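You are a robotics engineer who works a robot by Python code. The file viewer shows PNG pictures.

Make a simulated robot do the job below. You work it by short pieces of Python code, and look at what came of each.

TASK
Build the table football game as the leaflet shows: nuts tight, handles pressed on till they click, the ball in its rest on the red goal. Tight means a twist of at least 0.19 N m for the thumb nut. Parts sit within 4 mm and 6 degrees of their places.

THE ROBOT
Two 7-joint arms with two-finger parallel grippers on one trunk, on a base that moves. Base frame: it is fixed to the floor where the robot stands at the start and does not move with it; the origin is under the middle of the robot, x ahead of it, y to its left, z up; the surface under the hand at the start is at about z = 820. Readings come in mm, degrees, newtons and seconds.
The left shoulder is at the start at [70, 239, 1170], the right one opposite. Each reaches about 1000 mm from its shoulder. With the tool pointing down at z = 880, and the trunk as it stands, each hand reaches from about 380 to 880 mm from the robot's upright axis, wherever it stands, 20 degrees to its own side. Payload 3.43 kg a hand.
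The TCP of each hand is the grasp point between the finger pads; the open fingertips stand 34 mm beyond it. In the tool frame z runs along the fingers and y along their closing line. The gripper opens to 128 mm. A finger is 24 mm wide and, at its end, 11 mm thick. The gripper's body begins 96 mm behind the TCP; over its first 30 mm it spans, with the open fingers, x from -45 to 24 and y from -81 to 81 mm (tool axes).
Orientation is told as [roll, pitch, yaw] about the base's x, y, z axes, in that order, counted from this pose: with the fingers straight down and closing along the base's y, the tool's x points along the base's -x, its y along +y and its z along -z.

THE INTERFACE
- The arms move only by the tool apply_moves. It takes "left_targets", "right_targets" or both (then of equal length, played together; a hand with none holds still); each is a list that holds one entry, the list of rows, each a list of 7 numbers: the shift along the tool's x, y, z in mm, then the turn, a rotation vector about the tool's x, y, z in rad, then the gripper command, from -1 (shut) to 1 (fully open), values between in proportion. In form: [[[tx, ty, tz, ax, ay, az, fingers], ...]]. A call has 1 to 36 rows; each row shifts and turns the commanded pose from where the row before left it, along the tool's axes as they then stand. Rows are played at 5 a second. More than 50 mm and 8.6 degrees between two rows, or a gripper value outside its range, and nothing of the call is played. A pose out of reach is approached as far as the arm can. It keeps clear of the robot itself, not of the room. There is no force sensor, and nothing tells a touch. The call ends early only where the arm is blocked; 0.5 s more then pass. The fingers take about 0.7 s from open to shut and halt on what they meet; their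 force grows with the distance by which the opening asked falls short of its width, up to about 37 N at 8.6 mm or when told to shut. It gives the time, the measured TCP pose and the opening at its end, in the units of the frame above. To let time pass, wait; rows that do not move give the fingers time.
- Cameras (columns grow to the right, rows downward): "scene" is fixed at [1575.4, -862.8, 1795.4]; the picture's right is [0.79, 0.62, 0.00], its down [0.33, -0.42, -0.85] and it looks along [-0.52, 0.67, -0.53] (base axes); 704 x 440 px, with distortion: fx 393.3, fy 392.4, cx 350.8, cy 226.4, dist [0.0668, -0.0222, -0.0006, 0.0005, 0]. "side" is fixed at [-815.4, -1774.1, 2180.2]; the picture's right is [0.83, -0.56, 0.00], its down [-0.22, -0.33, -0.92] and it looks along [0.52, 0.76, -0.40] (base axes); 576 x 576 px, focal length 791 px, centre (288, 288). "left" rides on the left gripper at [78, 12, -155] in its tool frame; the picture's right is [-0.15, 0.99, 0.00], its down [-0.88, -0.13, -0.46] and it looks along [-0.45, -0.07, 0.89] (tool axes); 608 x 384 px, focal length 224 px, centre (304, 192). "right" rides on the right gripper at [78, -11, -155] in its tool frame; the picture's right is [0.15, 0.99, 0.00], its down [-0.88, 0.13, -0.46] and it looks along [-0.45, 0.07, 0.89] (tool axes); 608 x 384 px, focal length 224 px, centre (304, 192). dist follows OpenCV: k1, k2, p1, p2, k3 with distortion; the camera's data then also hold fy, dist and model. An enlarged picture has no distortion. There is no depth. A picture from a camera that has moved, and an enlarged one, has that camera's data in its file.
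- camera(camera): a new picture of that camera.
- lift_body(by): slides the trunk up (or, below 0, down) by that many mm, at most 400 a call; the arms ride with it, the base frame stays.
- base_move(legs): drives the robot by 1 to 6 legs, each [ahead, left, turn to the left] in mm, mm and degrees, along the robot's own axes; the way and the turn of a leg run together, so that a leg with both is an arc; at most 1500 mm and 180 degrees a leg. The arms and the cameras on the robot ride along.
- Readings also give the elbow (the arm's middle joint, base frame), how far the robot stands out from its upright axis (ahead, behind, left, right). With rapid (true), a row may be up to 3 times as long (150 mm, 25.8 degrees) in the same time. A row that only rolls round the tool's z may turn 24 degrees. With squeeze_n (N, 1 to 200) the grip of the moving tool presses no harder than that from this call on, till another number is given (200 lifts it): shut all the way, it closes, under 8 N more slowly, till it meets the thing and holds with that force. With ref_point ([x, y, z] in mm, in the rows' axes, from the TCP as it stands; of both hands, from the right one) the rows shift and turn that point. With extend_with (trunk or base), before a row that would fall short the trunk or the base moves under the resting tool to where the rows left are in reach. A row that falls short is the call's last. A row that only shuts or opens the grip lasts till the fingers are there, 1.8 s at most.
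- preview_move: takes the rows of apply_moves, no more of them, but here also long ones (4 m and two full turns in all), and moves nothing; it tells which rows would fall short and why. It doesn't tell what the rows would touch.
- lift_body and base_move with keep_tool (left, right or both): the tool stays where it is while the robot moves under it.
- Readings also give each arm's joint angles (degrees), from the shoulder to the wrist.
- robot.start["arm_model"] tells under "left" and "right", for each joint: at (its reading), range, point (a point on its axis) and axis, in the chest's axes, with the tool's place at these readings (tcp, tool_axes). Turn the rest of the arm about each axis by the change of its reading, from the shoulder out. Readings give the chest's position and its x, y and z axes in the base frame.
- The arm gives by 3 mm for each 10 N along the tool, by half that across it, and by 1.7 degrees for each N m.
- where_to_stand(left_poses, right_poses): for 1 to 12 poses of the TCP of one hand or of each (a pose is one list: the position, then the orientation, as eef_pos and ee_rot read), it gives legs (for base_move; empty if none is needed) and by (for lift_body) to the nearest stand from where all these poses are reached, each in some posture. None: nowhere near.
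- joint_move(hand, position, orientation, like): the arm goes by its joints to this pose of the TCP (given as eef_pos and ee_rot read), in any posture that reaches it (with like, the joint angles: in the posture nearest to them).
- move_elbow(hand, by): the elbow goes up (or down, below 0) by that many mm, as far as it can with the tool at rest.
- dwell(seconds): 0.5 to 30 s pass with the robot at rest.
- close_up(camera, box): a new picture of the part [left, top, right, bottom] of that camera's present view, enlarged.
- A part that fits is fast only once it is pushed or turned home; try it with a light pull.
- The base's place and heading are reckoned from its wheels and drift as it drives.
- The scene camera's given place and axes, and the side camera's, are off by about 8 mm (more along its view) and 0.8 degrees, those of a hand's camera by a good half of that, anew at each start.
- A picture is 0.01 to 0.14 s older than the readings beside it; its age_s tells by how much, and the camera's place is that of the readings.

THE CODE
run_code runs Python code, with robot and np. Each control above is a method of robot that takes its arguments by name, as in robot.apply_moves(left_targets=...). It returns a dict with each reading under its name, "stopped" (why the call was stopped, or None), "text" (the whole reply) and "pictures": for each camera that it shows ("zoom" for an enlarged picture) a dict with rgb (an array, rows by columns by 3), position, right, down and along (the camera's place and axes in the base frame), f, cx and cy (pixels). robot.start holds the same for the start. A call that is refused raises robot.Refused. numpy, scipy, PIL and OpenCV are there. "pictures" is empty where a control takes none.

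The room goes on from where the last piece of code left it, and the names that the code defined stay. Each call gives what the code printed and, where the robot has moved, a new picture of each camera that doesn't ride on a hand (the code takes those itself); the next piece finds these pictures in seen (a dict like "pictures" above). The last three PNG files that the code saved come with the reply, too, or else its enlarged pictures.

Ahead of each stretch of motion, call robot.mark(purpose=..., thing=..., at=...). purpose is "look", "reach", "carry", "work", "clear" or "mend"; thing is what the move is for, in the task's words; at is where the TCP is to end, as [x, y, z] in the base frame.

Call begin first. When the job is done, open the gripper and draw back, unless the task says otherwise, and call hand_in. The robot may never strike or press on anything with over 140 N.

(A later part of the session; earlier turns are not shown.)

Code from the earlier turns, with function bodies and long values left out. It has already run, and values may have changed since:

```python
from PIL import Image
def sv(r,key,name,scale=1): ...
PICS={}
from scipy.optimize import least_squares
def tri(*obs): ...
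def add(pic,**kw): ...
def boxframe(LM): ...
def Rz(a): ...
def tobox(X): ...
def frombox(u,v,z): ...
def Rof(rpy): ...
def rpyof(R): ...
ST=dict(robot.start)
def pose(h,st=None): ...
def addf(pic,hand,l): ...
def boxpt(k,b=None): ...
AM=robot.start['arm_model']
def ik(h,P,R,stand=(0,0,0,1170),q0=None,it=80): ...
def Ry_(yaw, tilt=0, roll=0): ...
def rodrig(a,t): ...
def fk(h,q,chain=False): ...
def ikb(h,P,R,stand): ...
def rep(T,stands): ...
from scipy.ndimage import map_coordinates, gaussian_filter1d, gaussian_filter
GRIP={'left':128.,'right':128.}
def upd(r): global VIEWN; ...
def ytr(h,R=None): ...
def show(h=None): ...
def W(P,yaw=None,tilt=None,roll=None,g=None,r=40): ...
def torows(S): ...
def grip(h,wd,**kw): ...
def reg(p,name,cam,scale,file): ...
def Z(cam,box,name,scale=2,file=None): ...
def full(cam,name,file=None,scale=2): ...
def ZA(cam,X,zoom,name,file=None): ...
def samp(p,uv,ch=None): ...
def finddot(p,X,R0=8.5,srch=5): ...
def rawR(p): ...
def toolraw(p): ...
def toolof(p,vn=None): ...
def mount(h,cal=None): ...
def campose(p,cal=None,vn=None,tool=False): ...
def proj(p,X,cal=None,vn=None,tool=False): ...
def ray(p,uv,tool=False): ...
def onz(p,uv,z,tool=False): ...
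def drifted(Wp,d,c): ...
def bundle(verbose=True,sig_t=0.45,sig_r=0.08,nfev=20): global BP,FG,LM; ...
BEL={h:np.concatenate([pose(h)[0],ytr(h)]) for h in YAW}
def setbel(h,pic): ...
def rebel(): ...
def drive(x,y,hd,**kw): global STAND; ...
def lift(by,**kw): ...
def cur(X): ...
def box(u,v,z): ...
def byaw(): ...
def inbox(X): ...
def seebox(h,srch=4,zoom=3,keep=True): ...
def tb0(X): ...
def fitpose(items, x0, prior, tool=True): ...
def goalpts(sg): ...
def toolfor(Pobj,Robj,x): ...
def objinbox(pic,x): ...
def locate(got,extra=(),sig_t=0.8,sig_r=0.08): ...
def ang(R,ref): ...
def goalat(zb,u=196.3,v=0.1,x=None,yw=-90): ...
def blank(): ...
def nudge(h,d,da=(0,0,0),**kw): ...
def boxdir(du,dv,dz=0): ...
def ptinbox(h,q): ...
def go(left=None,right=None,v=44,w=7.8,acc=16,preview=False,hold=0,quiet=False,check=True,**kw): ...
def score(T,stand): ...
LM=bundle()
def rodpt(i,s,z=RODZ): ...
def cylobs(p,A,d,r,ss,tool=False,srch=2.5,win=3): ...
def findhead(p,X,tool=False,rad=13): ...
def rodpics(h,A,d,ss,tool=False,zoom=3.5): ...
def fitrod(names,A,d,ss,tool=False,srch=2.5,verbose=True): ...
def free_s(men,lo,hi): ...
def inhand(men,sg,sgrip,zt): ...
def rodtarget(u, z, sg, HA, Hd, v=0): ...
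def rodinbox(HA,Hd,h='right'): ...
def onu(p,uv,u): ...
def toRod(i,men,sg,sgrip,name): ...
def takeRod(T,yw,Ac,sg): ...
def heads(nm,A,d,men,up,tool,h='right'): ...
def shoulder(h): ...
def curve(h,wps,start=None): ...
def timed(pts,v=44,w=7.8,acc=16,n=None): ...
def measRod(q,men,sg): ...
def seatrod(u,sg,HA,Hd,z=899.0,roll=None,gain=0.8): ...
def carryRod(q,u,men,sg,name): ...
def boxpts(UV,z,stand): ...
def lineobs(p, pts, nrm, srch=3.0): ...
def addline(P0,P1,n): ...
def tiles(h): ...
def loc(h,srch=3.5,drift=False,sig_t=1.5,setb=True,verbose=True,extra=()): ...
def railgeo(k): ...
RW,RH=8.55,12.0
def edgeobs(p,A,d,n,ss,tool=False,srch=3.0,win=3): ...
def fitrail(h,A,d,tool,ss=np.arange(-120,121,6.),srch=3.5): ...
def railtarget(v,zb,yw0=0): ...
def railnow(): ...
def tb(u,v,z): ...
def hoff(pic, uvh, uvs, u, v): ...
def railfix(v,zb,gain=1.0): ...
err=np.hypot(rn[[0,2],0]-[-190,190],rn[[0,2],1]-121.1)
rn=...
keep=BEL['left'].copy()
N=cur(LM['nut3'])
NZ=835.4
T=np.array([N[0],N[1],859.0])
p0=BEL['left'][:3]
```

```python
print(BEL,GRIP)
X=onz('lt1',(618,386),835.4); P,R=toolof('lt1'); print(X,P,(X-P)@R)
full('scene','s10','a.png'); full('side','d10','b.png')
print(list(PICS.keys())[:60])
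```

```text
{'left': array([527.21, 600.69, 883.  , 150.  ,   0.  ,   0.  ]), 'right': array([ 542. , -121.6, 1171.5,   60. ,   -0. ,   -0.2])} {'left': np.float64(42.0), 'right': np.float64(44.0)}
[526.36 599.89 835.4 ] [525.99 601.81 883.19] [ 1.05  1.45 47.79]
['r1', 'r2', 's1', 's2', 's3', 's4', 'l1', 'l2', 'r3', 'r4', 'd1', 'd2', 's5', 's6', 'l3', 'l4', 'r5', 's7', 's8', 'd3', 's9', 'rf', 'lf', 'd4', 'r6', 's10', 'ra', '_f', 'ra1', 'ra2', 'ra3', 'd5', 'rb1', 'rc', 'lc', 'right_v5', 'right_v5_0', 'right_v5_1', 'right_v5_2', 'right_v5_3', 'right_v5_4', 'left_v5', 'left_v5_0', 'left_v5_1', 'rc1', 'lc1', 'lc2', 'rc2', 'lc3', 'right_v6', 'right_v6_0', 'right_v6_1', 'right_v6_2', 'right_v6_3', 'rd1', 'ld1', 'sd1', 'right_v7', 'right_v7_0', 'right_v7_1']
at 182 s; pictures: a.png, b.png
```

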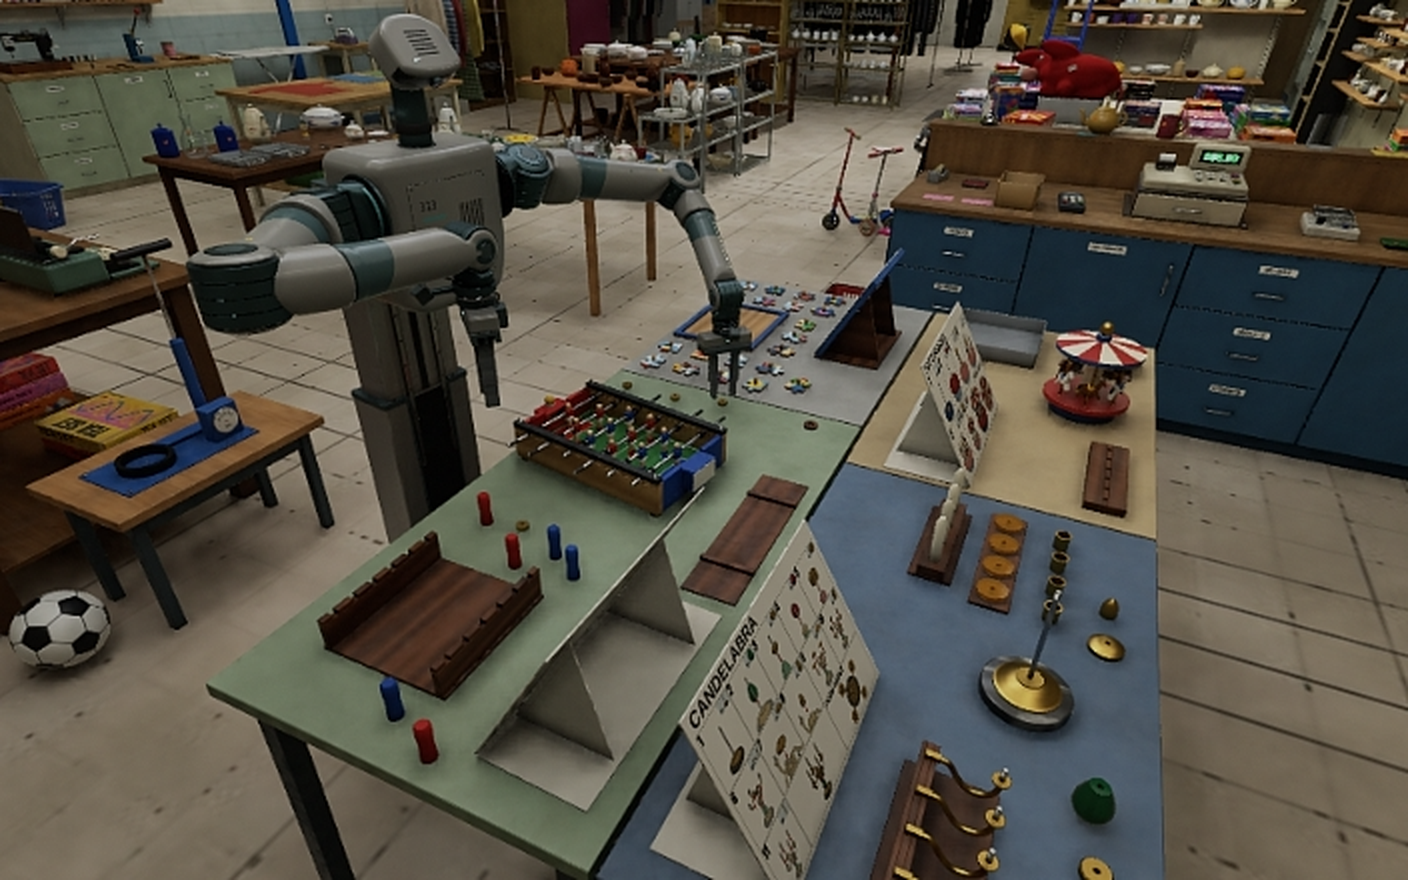

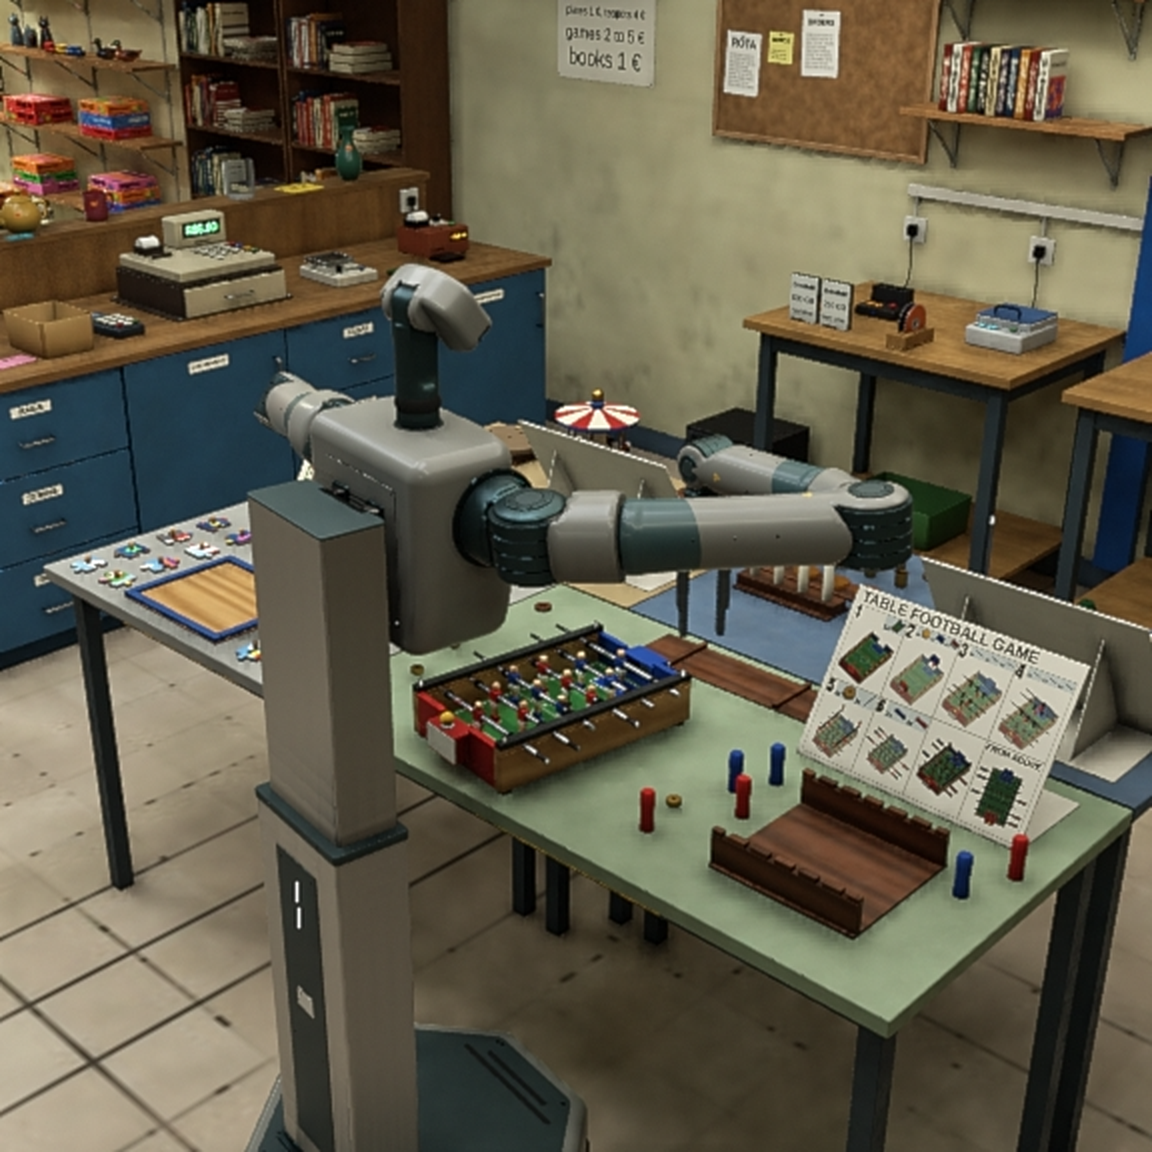

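```python
Z('side',[392,288,552,428],'lfl',2,'a.png')
ZA('scene',tb(190,0,910),6,'sc_b','b.png')
ZA('side',tb(-100,0,900),6,'sd_b','c.png')
for u,v in((190,121.1),(190,-121.1),(-190,121.1),(-190,-121.1)):
    print(u,v,[proj(n,np.array([tb(u,v,916),tb(u,v,925.8)])).round().tolist() for n in('sc_b','sd_b')])
```

```text
190 121.1 [[[890.0, 289.0], [891.0, 267.0]], [[1114.0, 108.0], [1115.0, 79.0]]]
190 -121.1 [[[500.0, 580.0], [500.0, 556.0]], [[1639.0, 401.0], [1640.0, 370.0]]]
-190 121.1 [[[121.0, 16.0], [120.0, -5.0]], [[65.0, 460.0], [63.0, 430.0]]]
-190 -121.1 [[[-304.0, 251.0], [-306.0, 228.0]], [[561.0, 802.0], [560.0, 770.0]]]
at 182 s; pictures: a.png, b.png, c.png
```

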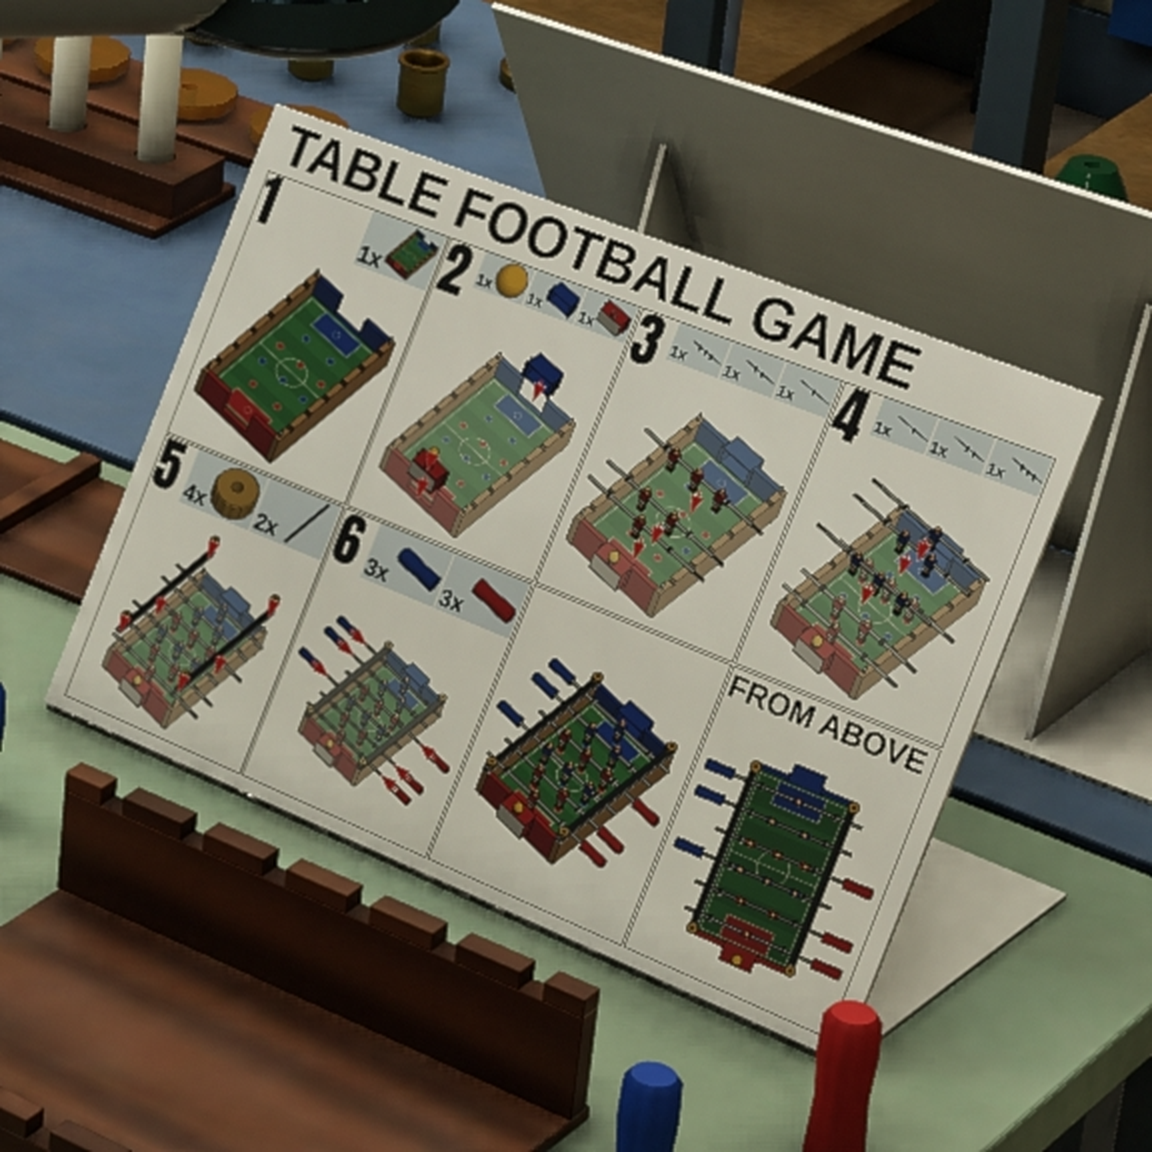

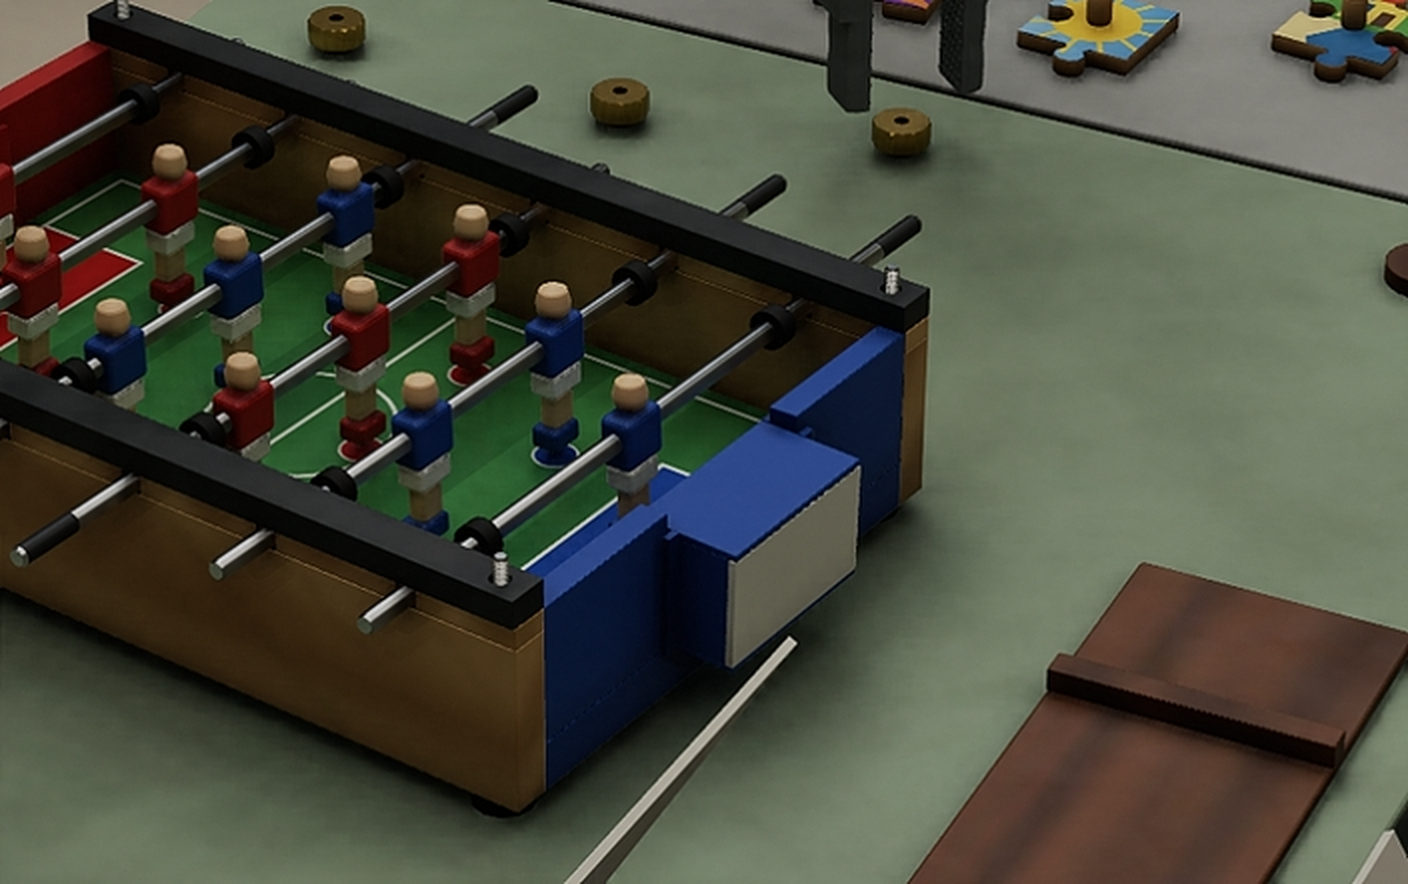

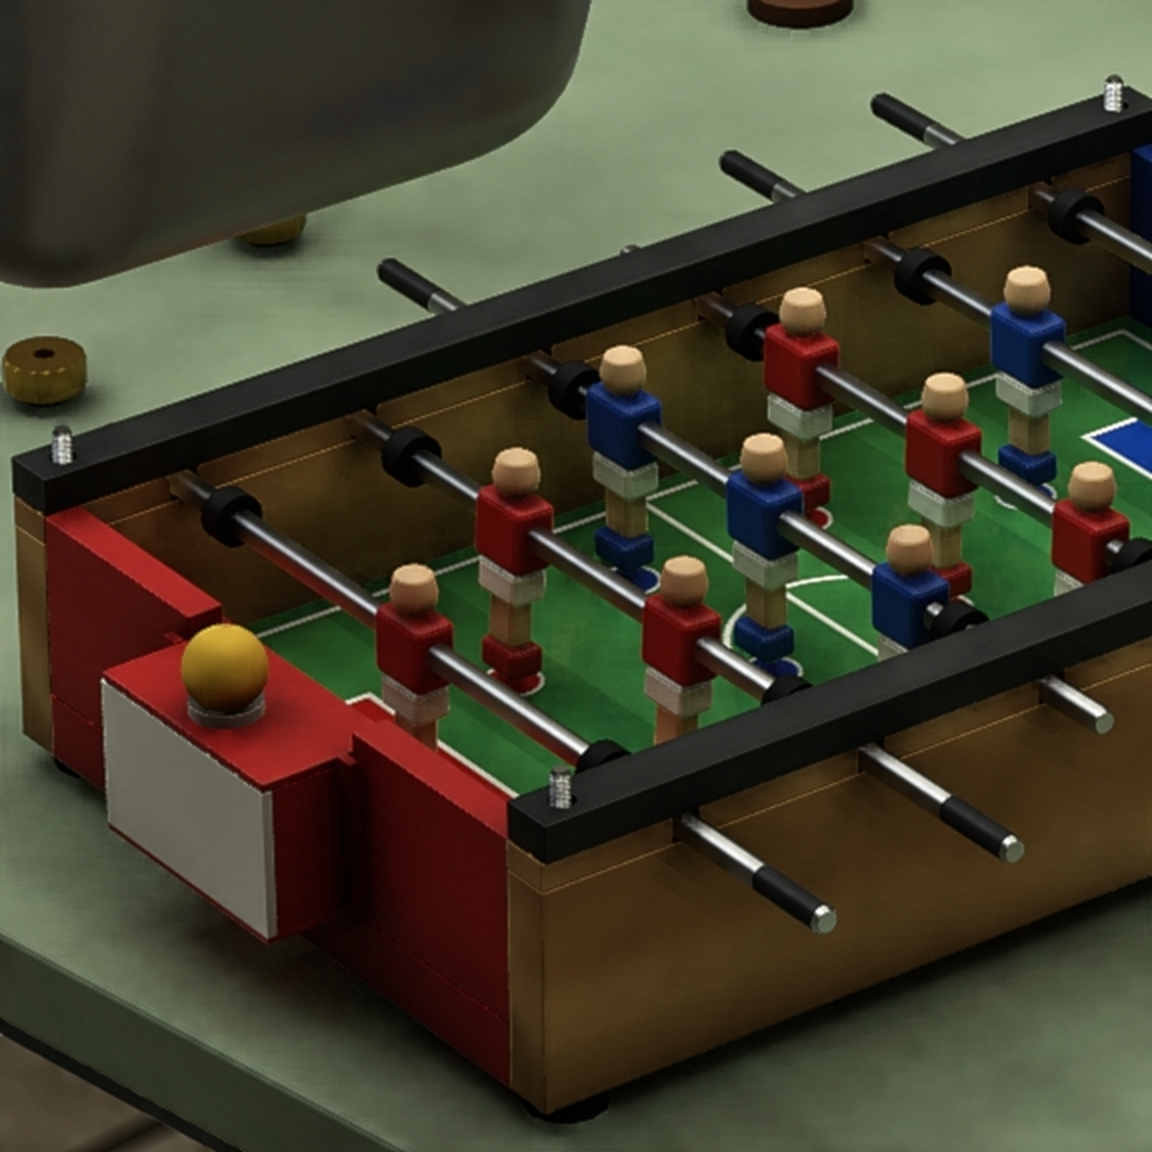

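```python
X=onz('lt1',(618,386),835.4); P,R=toolof('lt1'); d=X-P
tgt=BEL['left'][:3]+[d[0],d[1],0]; tgt[2]=859
robot.mark(purpose='reach',thing='thumb nut',at=[float(x) for x in tgt])
go(left=[W(tgt,150,0,0,g=40)],v=12,acc=8)
def nutfit(h,name,file=None,zt=23.6,guess=(0,0),verbose=True,rad=12.0):
    # nut top disc in the tool frame: hole centre and rim circle, on the plane z=zt
    f=full(h,'_f',None,1); c=proj(f,np.array([guess[0],guess[1],zt]),tool=True)
    p=Z(h,[round(c[0]-50.5),round(c[1]-32),round(c[0]+50.5),round(c[1]+32)],name,2,file)
    return p
nutfit('left','lt3','a.png')
```

```text
left n 4 err [ 1.32 -0.78 -0.9 ] [ 0.  -0.1  0.1]
left [528.9 598.  858.1] [150.   -0.1   0.1] w 40.1 q [58.5, 73.0, -99.2, 100.5, -109.2, 53.5, 1.2]
t 183.9 stopped None base [121.5, 58.4, 3.5] chest z 1387.9
at 184 s; pictures: scene, side, a.png
```

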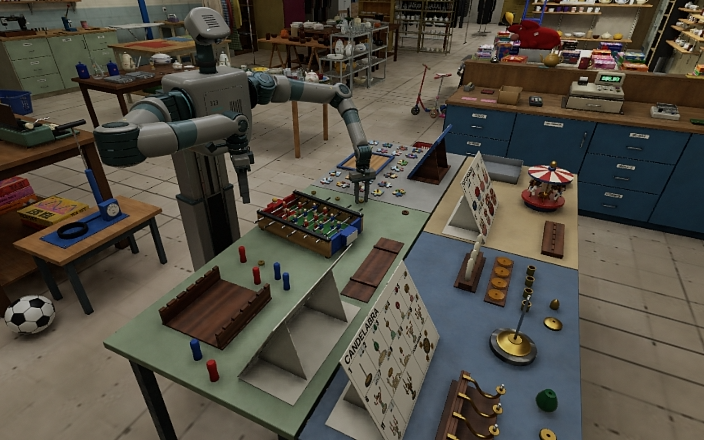

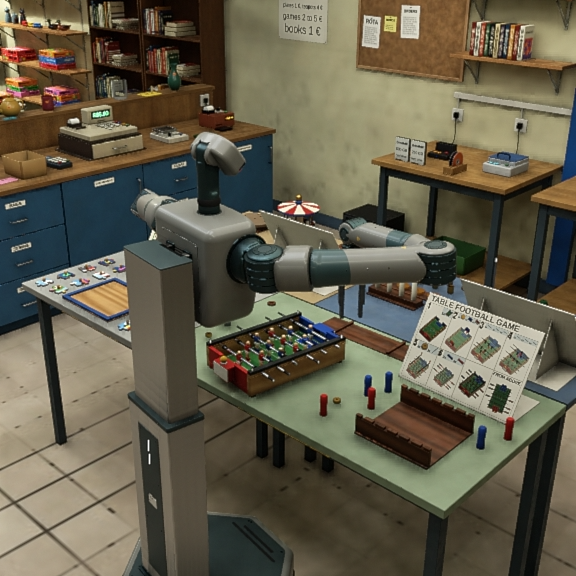

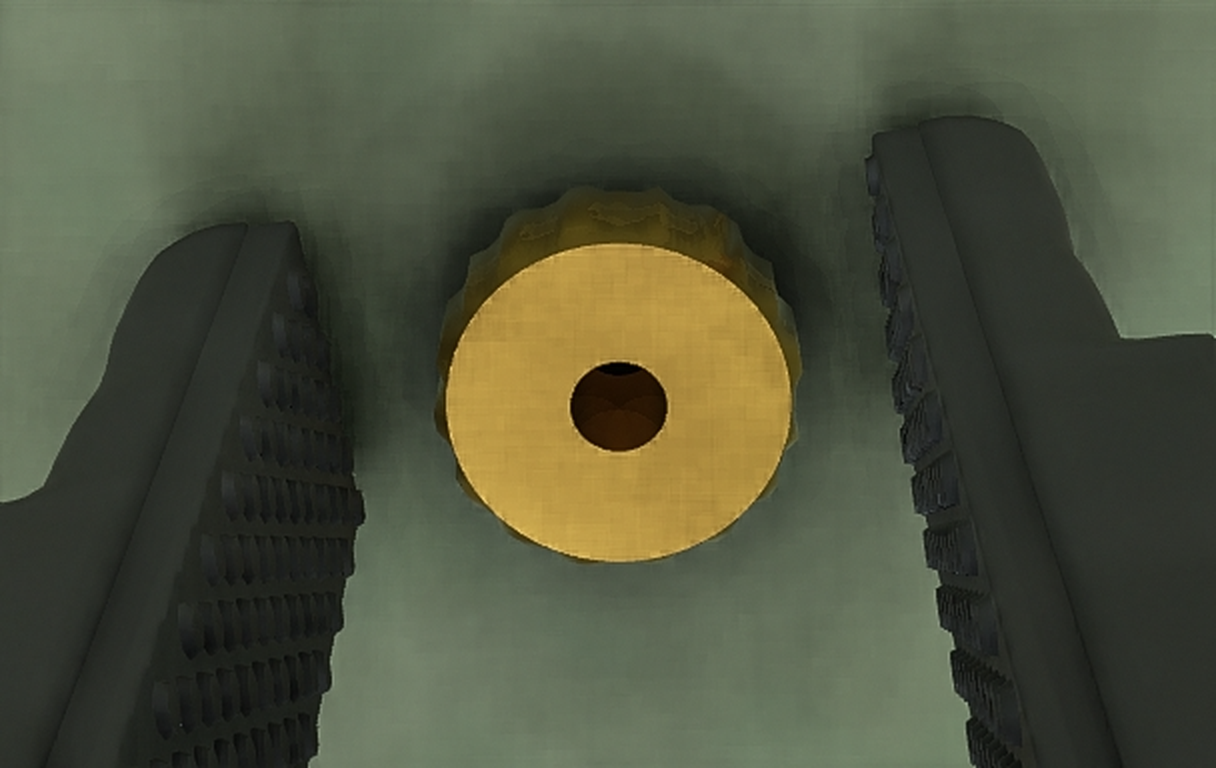

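```python
def discfit(pic,uv0,zt,r0=12.3,tool=True,srch=1.5):
    p=PICS[pic]; c=onz(pic,uv0,zt,tool); out=[]
    for it in range(2):
        pts=[]
        for a in np.radians(np.arange(0,360,5)):
            n=np.array([np.cos(a),np.sin(a),0]); t=np.arange(r0-srch,r0+srch,0.03)
            pr=samp(p,proj(p,c+t[:,None]*n,tool=tool))
            if np.isnan(pr).any(): continue
            g=np.linalg.norm(gaussian_filter1d(np.log(pr+15),3,axis=0,order=1),axis=1); k=g.argmax(); pts.append(c+t[k]*n)
        pts=np.array(pts)
        s=least_squares(lambda x:np.hypot(pts[:,0]-x[0],pts[:,1]-x[1])-x[2],[c[0],c[1],r0],loss='cauchy',f_scale=0.08)
        c=np.array([s.x[0],s.x[1],zt]); r0=s.x[2]; srch=0.7
    return c,r0,float((abs(s.fun)<0.12).mean())
for zt in (21,22,23,24,25): print(zt,discfit('lt3',(619,405),zt),discfit('lt3',(619,405),zt,3.4,srch=0.8))
P,R=toolof('lt3'); print(P)
print(discfit('lt1',(618,386),47.8))
ZA('scene',[527,599,835],6,'sc_n','a.png')
```

```text
21 (array([-0.66,  0.7 , 21.  ]), np.float64(11.903550340622077), 1.0) (array([-0.68,  0.71, 21.  ]), np.float64(3.2799041122529853), 1.0)
22 (array([-1.08,  0.63, 22.  ]), np.float64(11.973306104558265), 1.0) (array([-1.1 ,  0.64, 22.  ]), np.float64(3.298866510828147), 1.0)
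23 (array([-1.51,  0.55, 23.  ]), np.float64(12.044573366969873), 1.0) (array([-1.53,  0.56, 23.  ]), np.float64(3.317515551462559), 1.0)
24 (array([-1.93,  0.48, 24.  ]), np.float64(12.114345660303076), 1.0) (array([-1.95,  0.5 , 24.  ]), np.float64(3.338158441725708), 1.0)
25 (array([-2.36,  0.41, 25.  ]), np.float64(12.182726028462145), 1.0) (array([-2.38,  0.42, 25.  ]), np.float64(3.3553400247679246), 1.0)
[528.48 599.31 858.25]
(array([ 0.97,  1.41, 47.8 ]), np.float64(12.085327234790688), 1.0)
at 184 s; pictures: a.png
```

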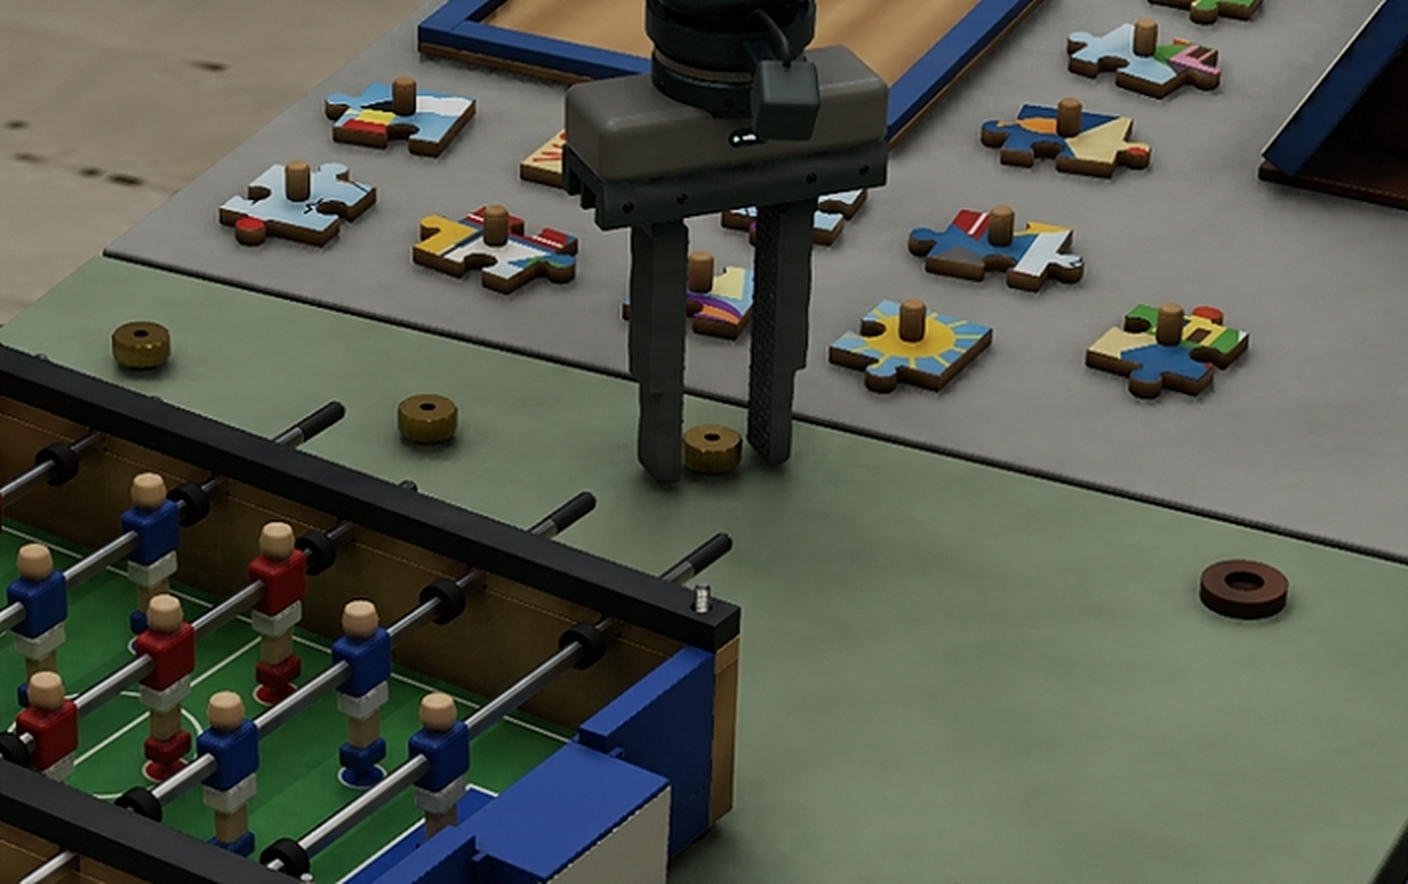

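```python
R=Ry_(*BEL['left'][3:6]); d=R@np.array([-1.15,0.5,0])
nudge('left',d)
grip('left',0,squeeze_n=18)
nutfit('left','lt4','a.png')
def nutin(pic,uv=None,zt=23.0,rtrue=12.02):
    p=PICS[pic]
    if uv is None: uv=proj(p,np.array([0,0,zt]),tool=True)
    c,r,q=discfit(pic,uv,zt,12.0,srch=2.5)
    C,_=campose(p,tool=True); k=rtrue/r; c2=C+(c-C)*k
    return c,r,q,c2
print(nutin('lt4'), toolof('lt4')[0])
```

```text
left [527.9 599.2 857.1] [150.1  -0.1   0.3] w 25.2 q [58.4, 73.2, -99.1, 100.6, -109.0, 53.5, 1.0]
t 185.6 stopped None base [121.5, 58.4, 3.5] chest z 1387.9
(array([-0.08, -0.06, 23.  ]), np.float64(12.0320671919472), 0.9166666666666666, array([-0.01, -0.05, 22.83])) [526.55 599.81 857.81]
at 186 s; pictures: scene, side, a.png
```

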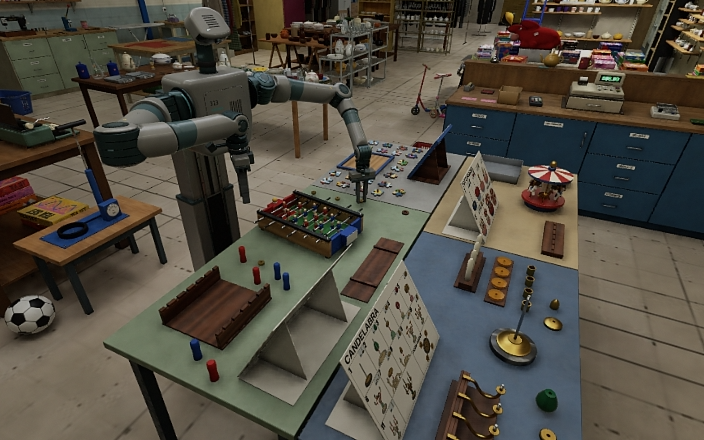

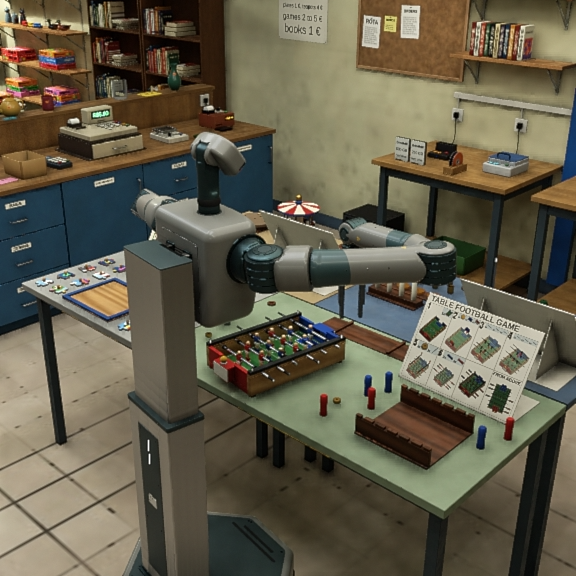

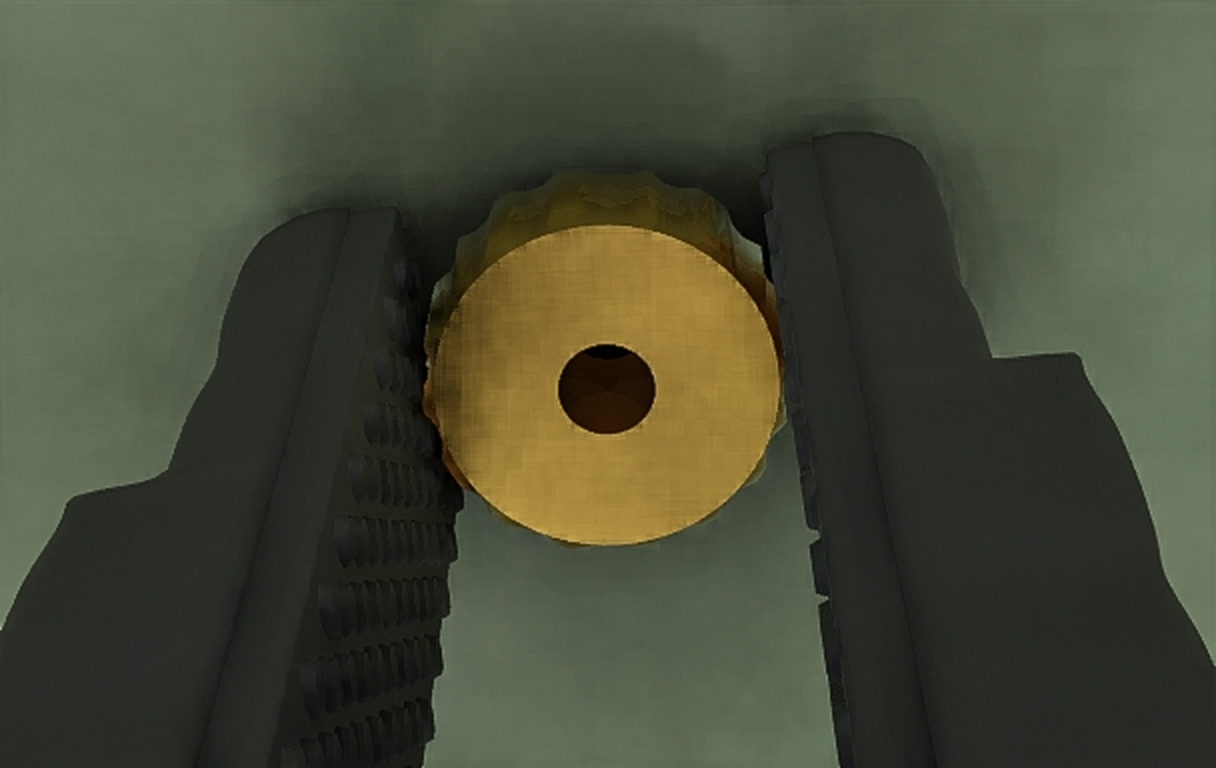

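```python
print(AM['left']['range'])
STUD={'BL':(190,121.1),'BR':(190,-121.1),'RL':(-190,121.1),'RR':(-190,-121.1)}
stand=(121.5,58.4,3.5,1387.9)
for k,(u,v) in STUD.items():
    for h in('left','right'):
        for yw in ((285,240) if h=='left' else (70,)):
            q,n,m=ik(h,box(u,v,965),Ry_(yw),stand,ST[h+'_joint angles']); print(k,h,yw,q.round(),round(n,1))
P=BEL['left'][:3]; S=box(190,121.1,998)
go(left=[W([P[0],P[1],905],152,r=25),W([590,520,998],215,r=60),W(S,285)],preview=True)
```

```text
[[-66.0, 170.0], [-23.0, 147.0], [-147.0, 147.0], [2.0, 144.0], [-164.0, 164.0], [-115.0, 115.0], [-172.0, 172.0]]
BL left 285 [  63.   46.  -80.  100. -110.   84.  155.] 0.0
BL left 240 [  70.   46.  -91.  100. -106.   78.  112.] 0.0
BL right 70 [  74.  -22. -101.   37.  -96.   77. -171.] 86.4
BR left 285 [  60.   17.  -76.   91. -118.   95.  171.] 0.0
BR left 240 [  74.   18.  -96.   91. -106.   80.  132.] 0.0
BR right 70 [  81.    9. -107.   85.  -97.   71. -168.] 0.0
RL left 285 [ -12.   51.  -30.  143. -144.  111.  166.] 103.8
RL left 240 [  20.   66.  -72.  143. -143.   96.  141.] 117.6
RL right 70 [  57.  -22. -103.   97. -118.   96. -121.] 54.4
RR left 285 [   8.    6.  -66.  143. -163.  114.  171.] 152.3
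RR left 240 [  38.   14.  -93.  143. -135.  114.  171.] 30.1
RR right 70 [  70.   -4. -117.  136. -122.   88. -101.] 0.0
21 rows: every row is in reach
at 186 s; pictures: scene, side
```

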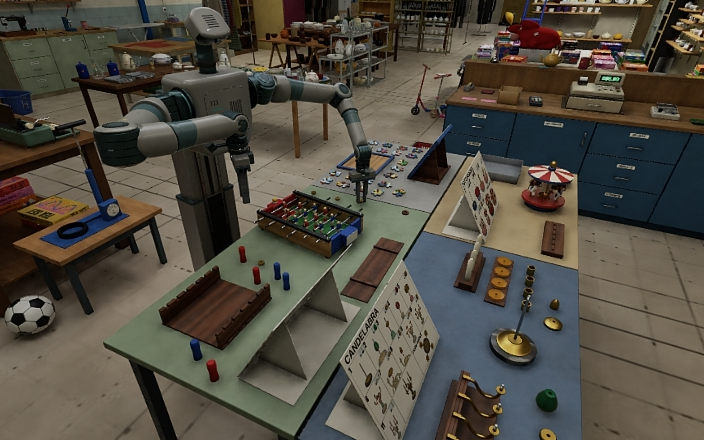

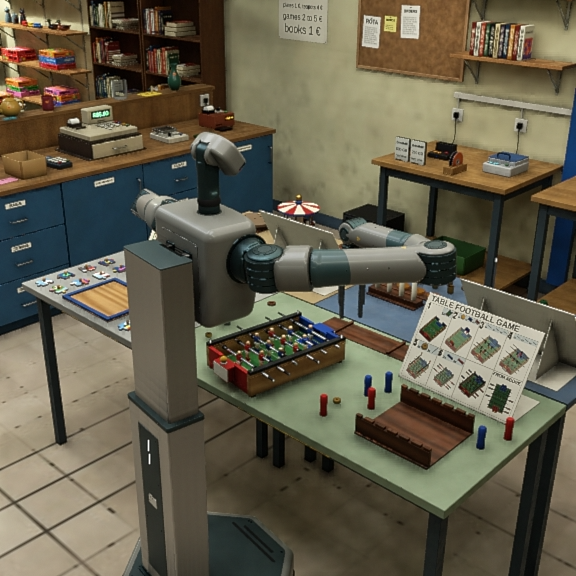

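```python
P=BEL['left'][:3]; S=box(190,121.1,998)
robot.mark(purpose='carry',thing='thumb nut',at=[float(x) for x in box(190,121.1,964)])
go(left=[W([P[0],P[1],905],152,r=25),W([590,520,998],215,r=60),W(S,280)])
full('left','lf','a.png')
nutfit('left','lt5','b.png',zt=60)
print(nutin('lt5'))
ZA('scene',tb(190,121,935),6,'sc_n','c.png')
```

```text
left n 21 err [-0.51  0.71 -0.8 ] [0.3 0.2 0.3]
left [691.3 367.8 997.2] [280.3   0.2   0.3] w 24.9 q [70.2, 47.0, -85.2, 102.2, -105.7, 83.1, 152.3]
t 190.2 stopped None base [121.5, 58.4, 3.5] chest z 1388.5
(array([-0.1 , -0.04, 23.  ]), np.float64(12.05885413508065), 1.0, array([ 0.13, -0.  , 22.45]))
at 190 s; pictures: scene, side, a.png, b.png, c.png
```

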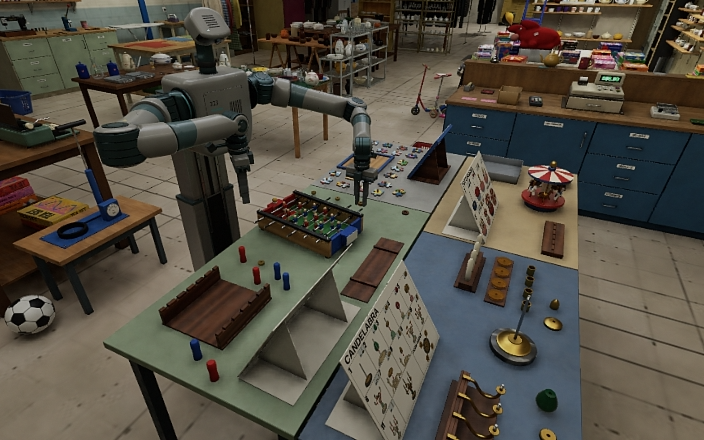

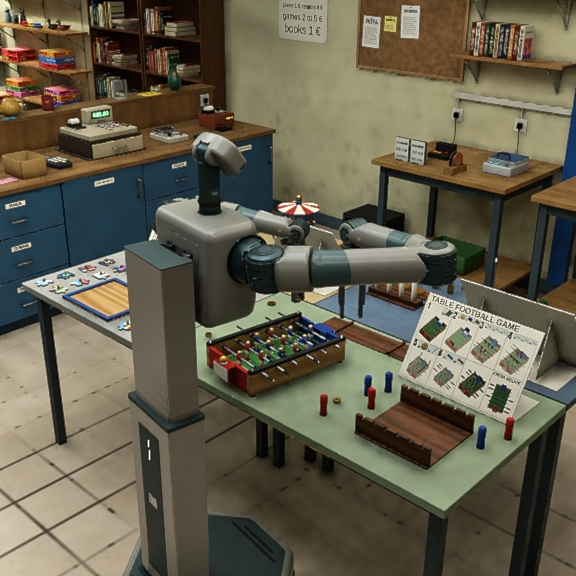

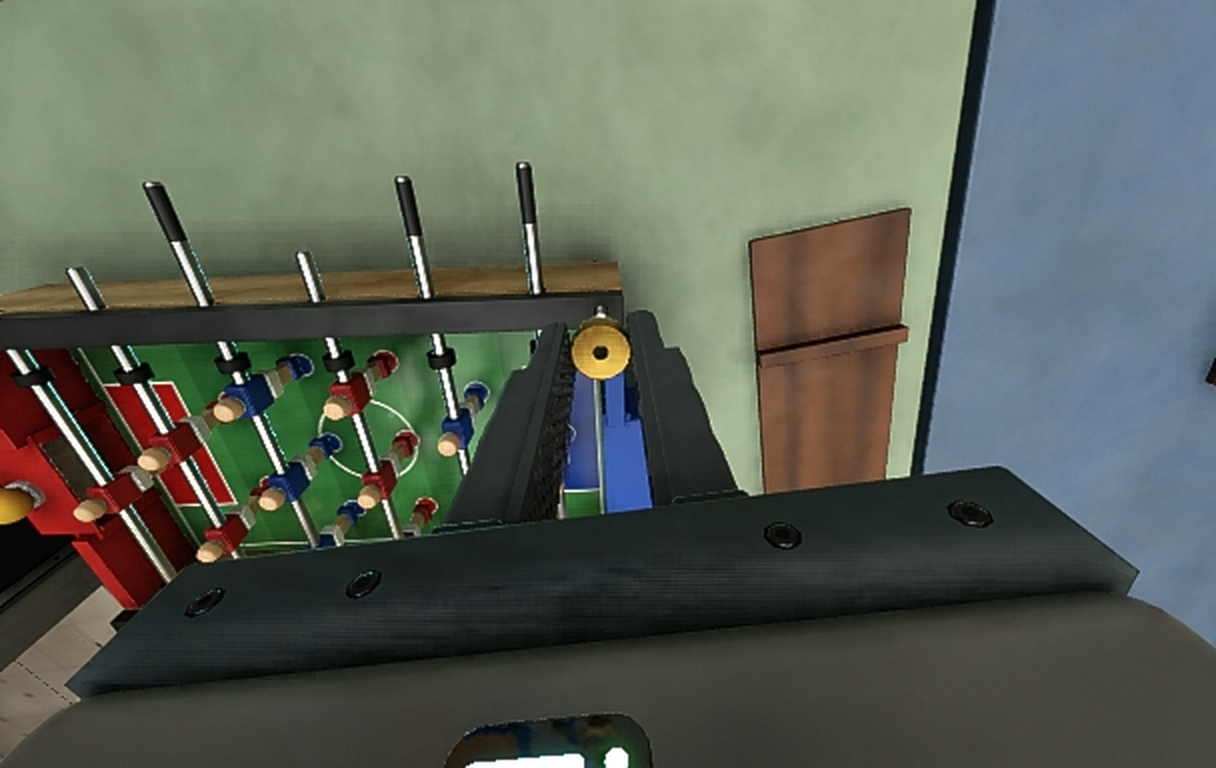

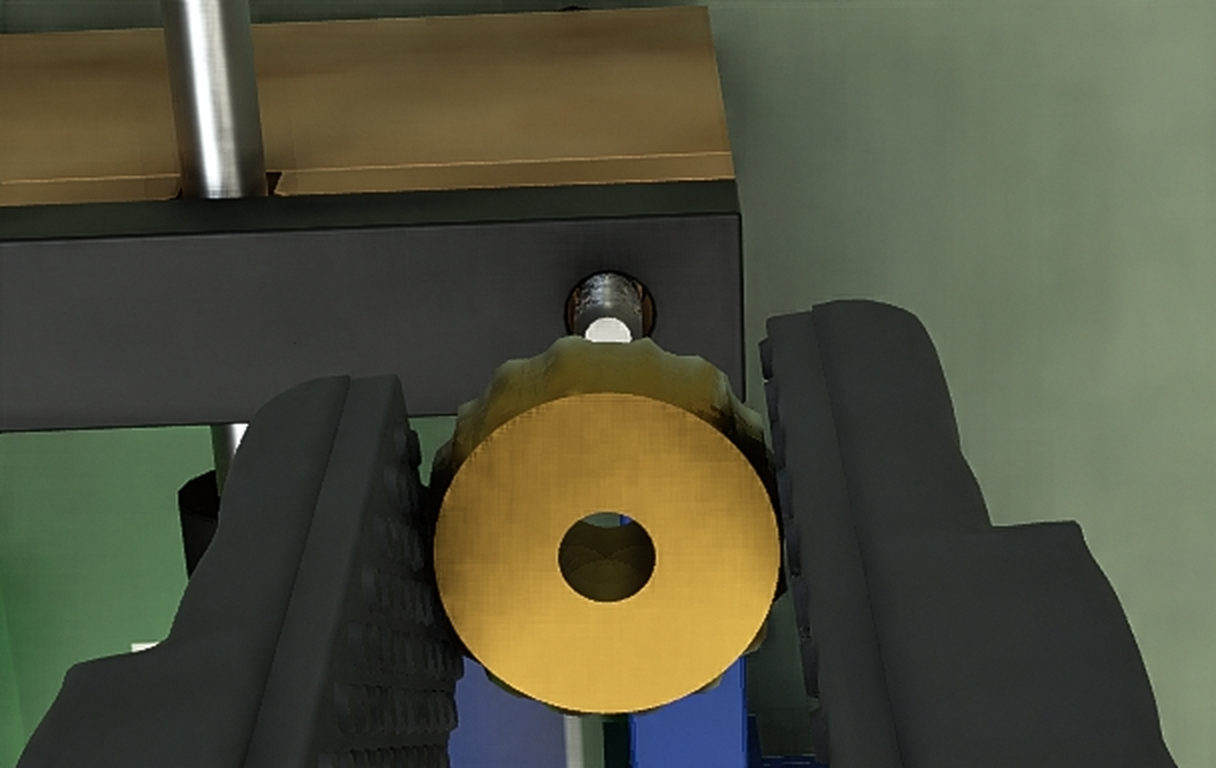

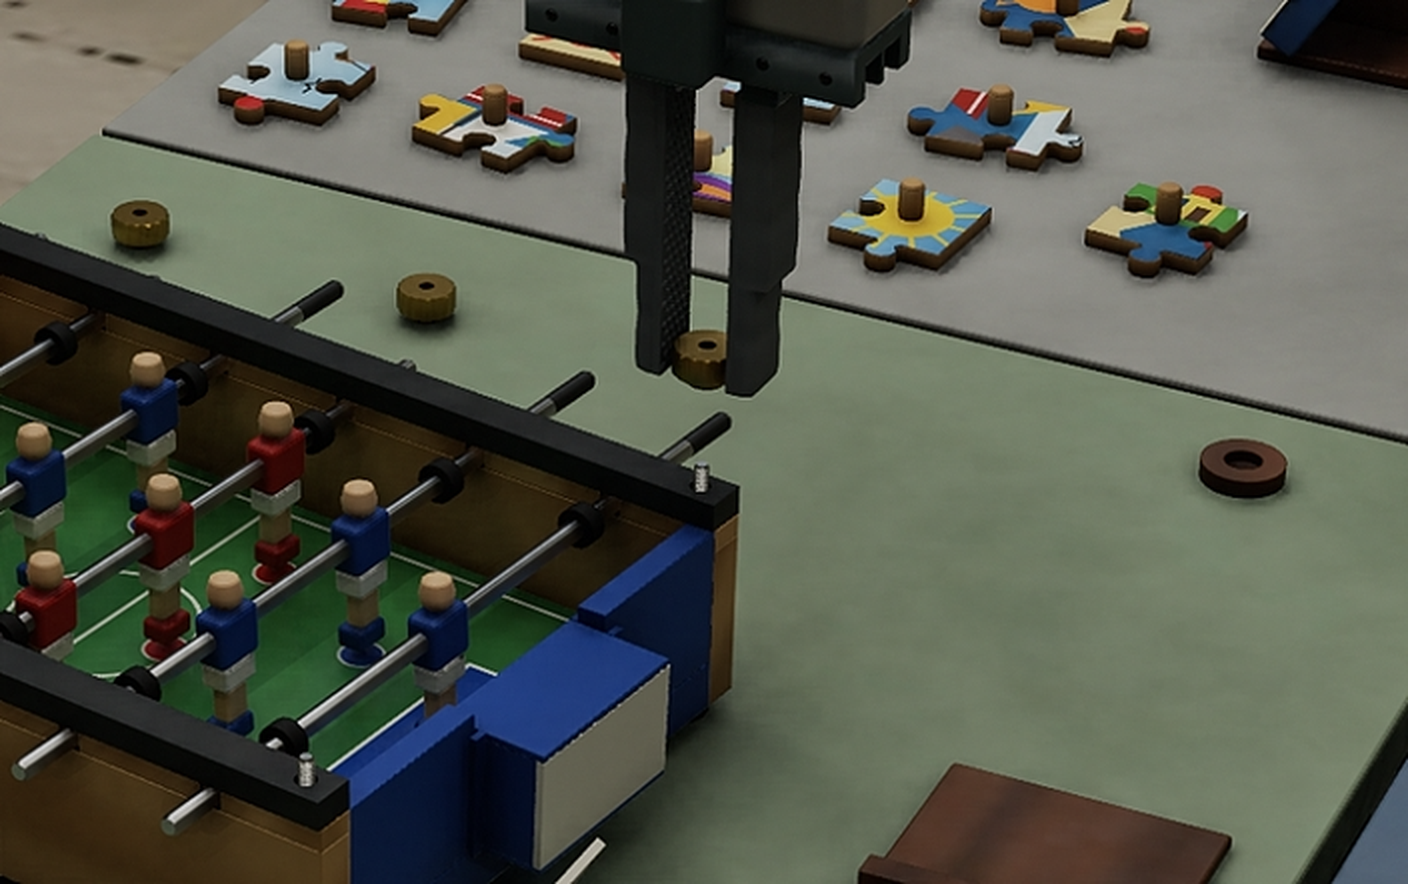

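```python
old=BEL['left'].copy(); new=loc('left',setb=False)
P,R=toolof('lt5'); X=onz('lt5',(608,337),925.8); print('stud',X,'inbox',inbox(X),'tool',(X-P)@R, 'P',P)
nb=P+R@np.array([0,0,38.3]); print('nut bottom',nb,'d',X-nb)
def holefit(pic,uv0,srch=14):
    # centre of a dark hole in a scene/side zoom
    p=PICS[pic]; s=p['scale']; g=p['rgb'].astype(float).mean(2); u,v=np.array(uv0)/s; r=int(srch/s)
    sub=g[int(v)-r:int(v)+r+1,int(u)-r:int(u)+r+1]; th=(sub.min()+np.median(sub))/2; w=np.clip(th-sub,0,None)
    yy,xx=np.mgrid[int(v)-r:int(v)+r+1,int(u)-r:int(u)+r+1]; return np.array([(w*xx).sum()/w.sum()+.5,(w*yy).sum()/w.sum()+.5])*s
def crop(pic,uv,half,file,k=6):
    p=PICS[pic]; s=p['scale']; im=Image.fromarray(p['rgb']); im=im.resize((im.width*s,im.height*s),Image.LANCZOS)
    im.crop((uv[0]-half,uv[1]-half,uv[0]+half,uv[1]+half)).resize((2*half*k,2*half*k),Image.LANCZOS).save(file)
crop('sc_n',(704,410),100,'a.png',4)
uh=holefit('sc_n',(707,345),10); print(uh, hoff('sc_n',uh,(701.5,467),190,121.1))
```

```text
left loc n 98 inl 96 fix [ 0.78 -0.12  0.56  0.19  0.02 -0.15] sd [0.13 0.2  0.2 ] drift [-1.91 -0.23 -0.15] actual-cmd [ 0.44  0.77  0.77  0.06 -0.06  0.31]
stud [692.35 367.37 925.8 ] inbox [190.55 121.34 925.8 ] tool [-0.58 -0.38 72.97] P [692.25 367.86 998.77]
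nut bottom [692.45 367.94 960.47] d [ -0.1   -0.57 -34.67]
[707.38 345.13] (np.float64(3.689598510906194), array([2.3 , 1.44]))
at 190 s; pictures: a.png
```

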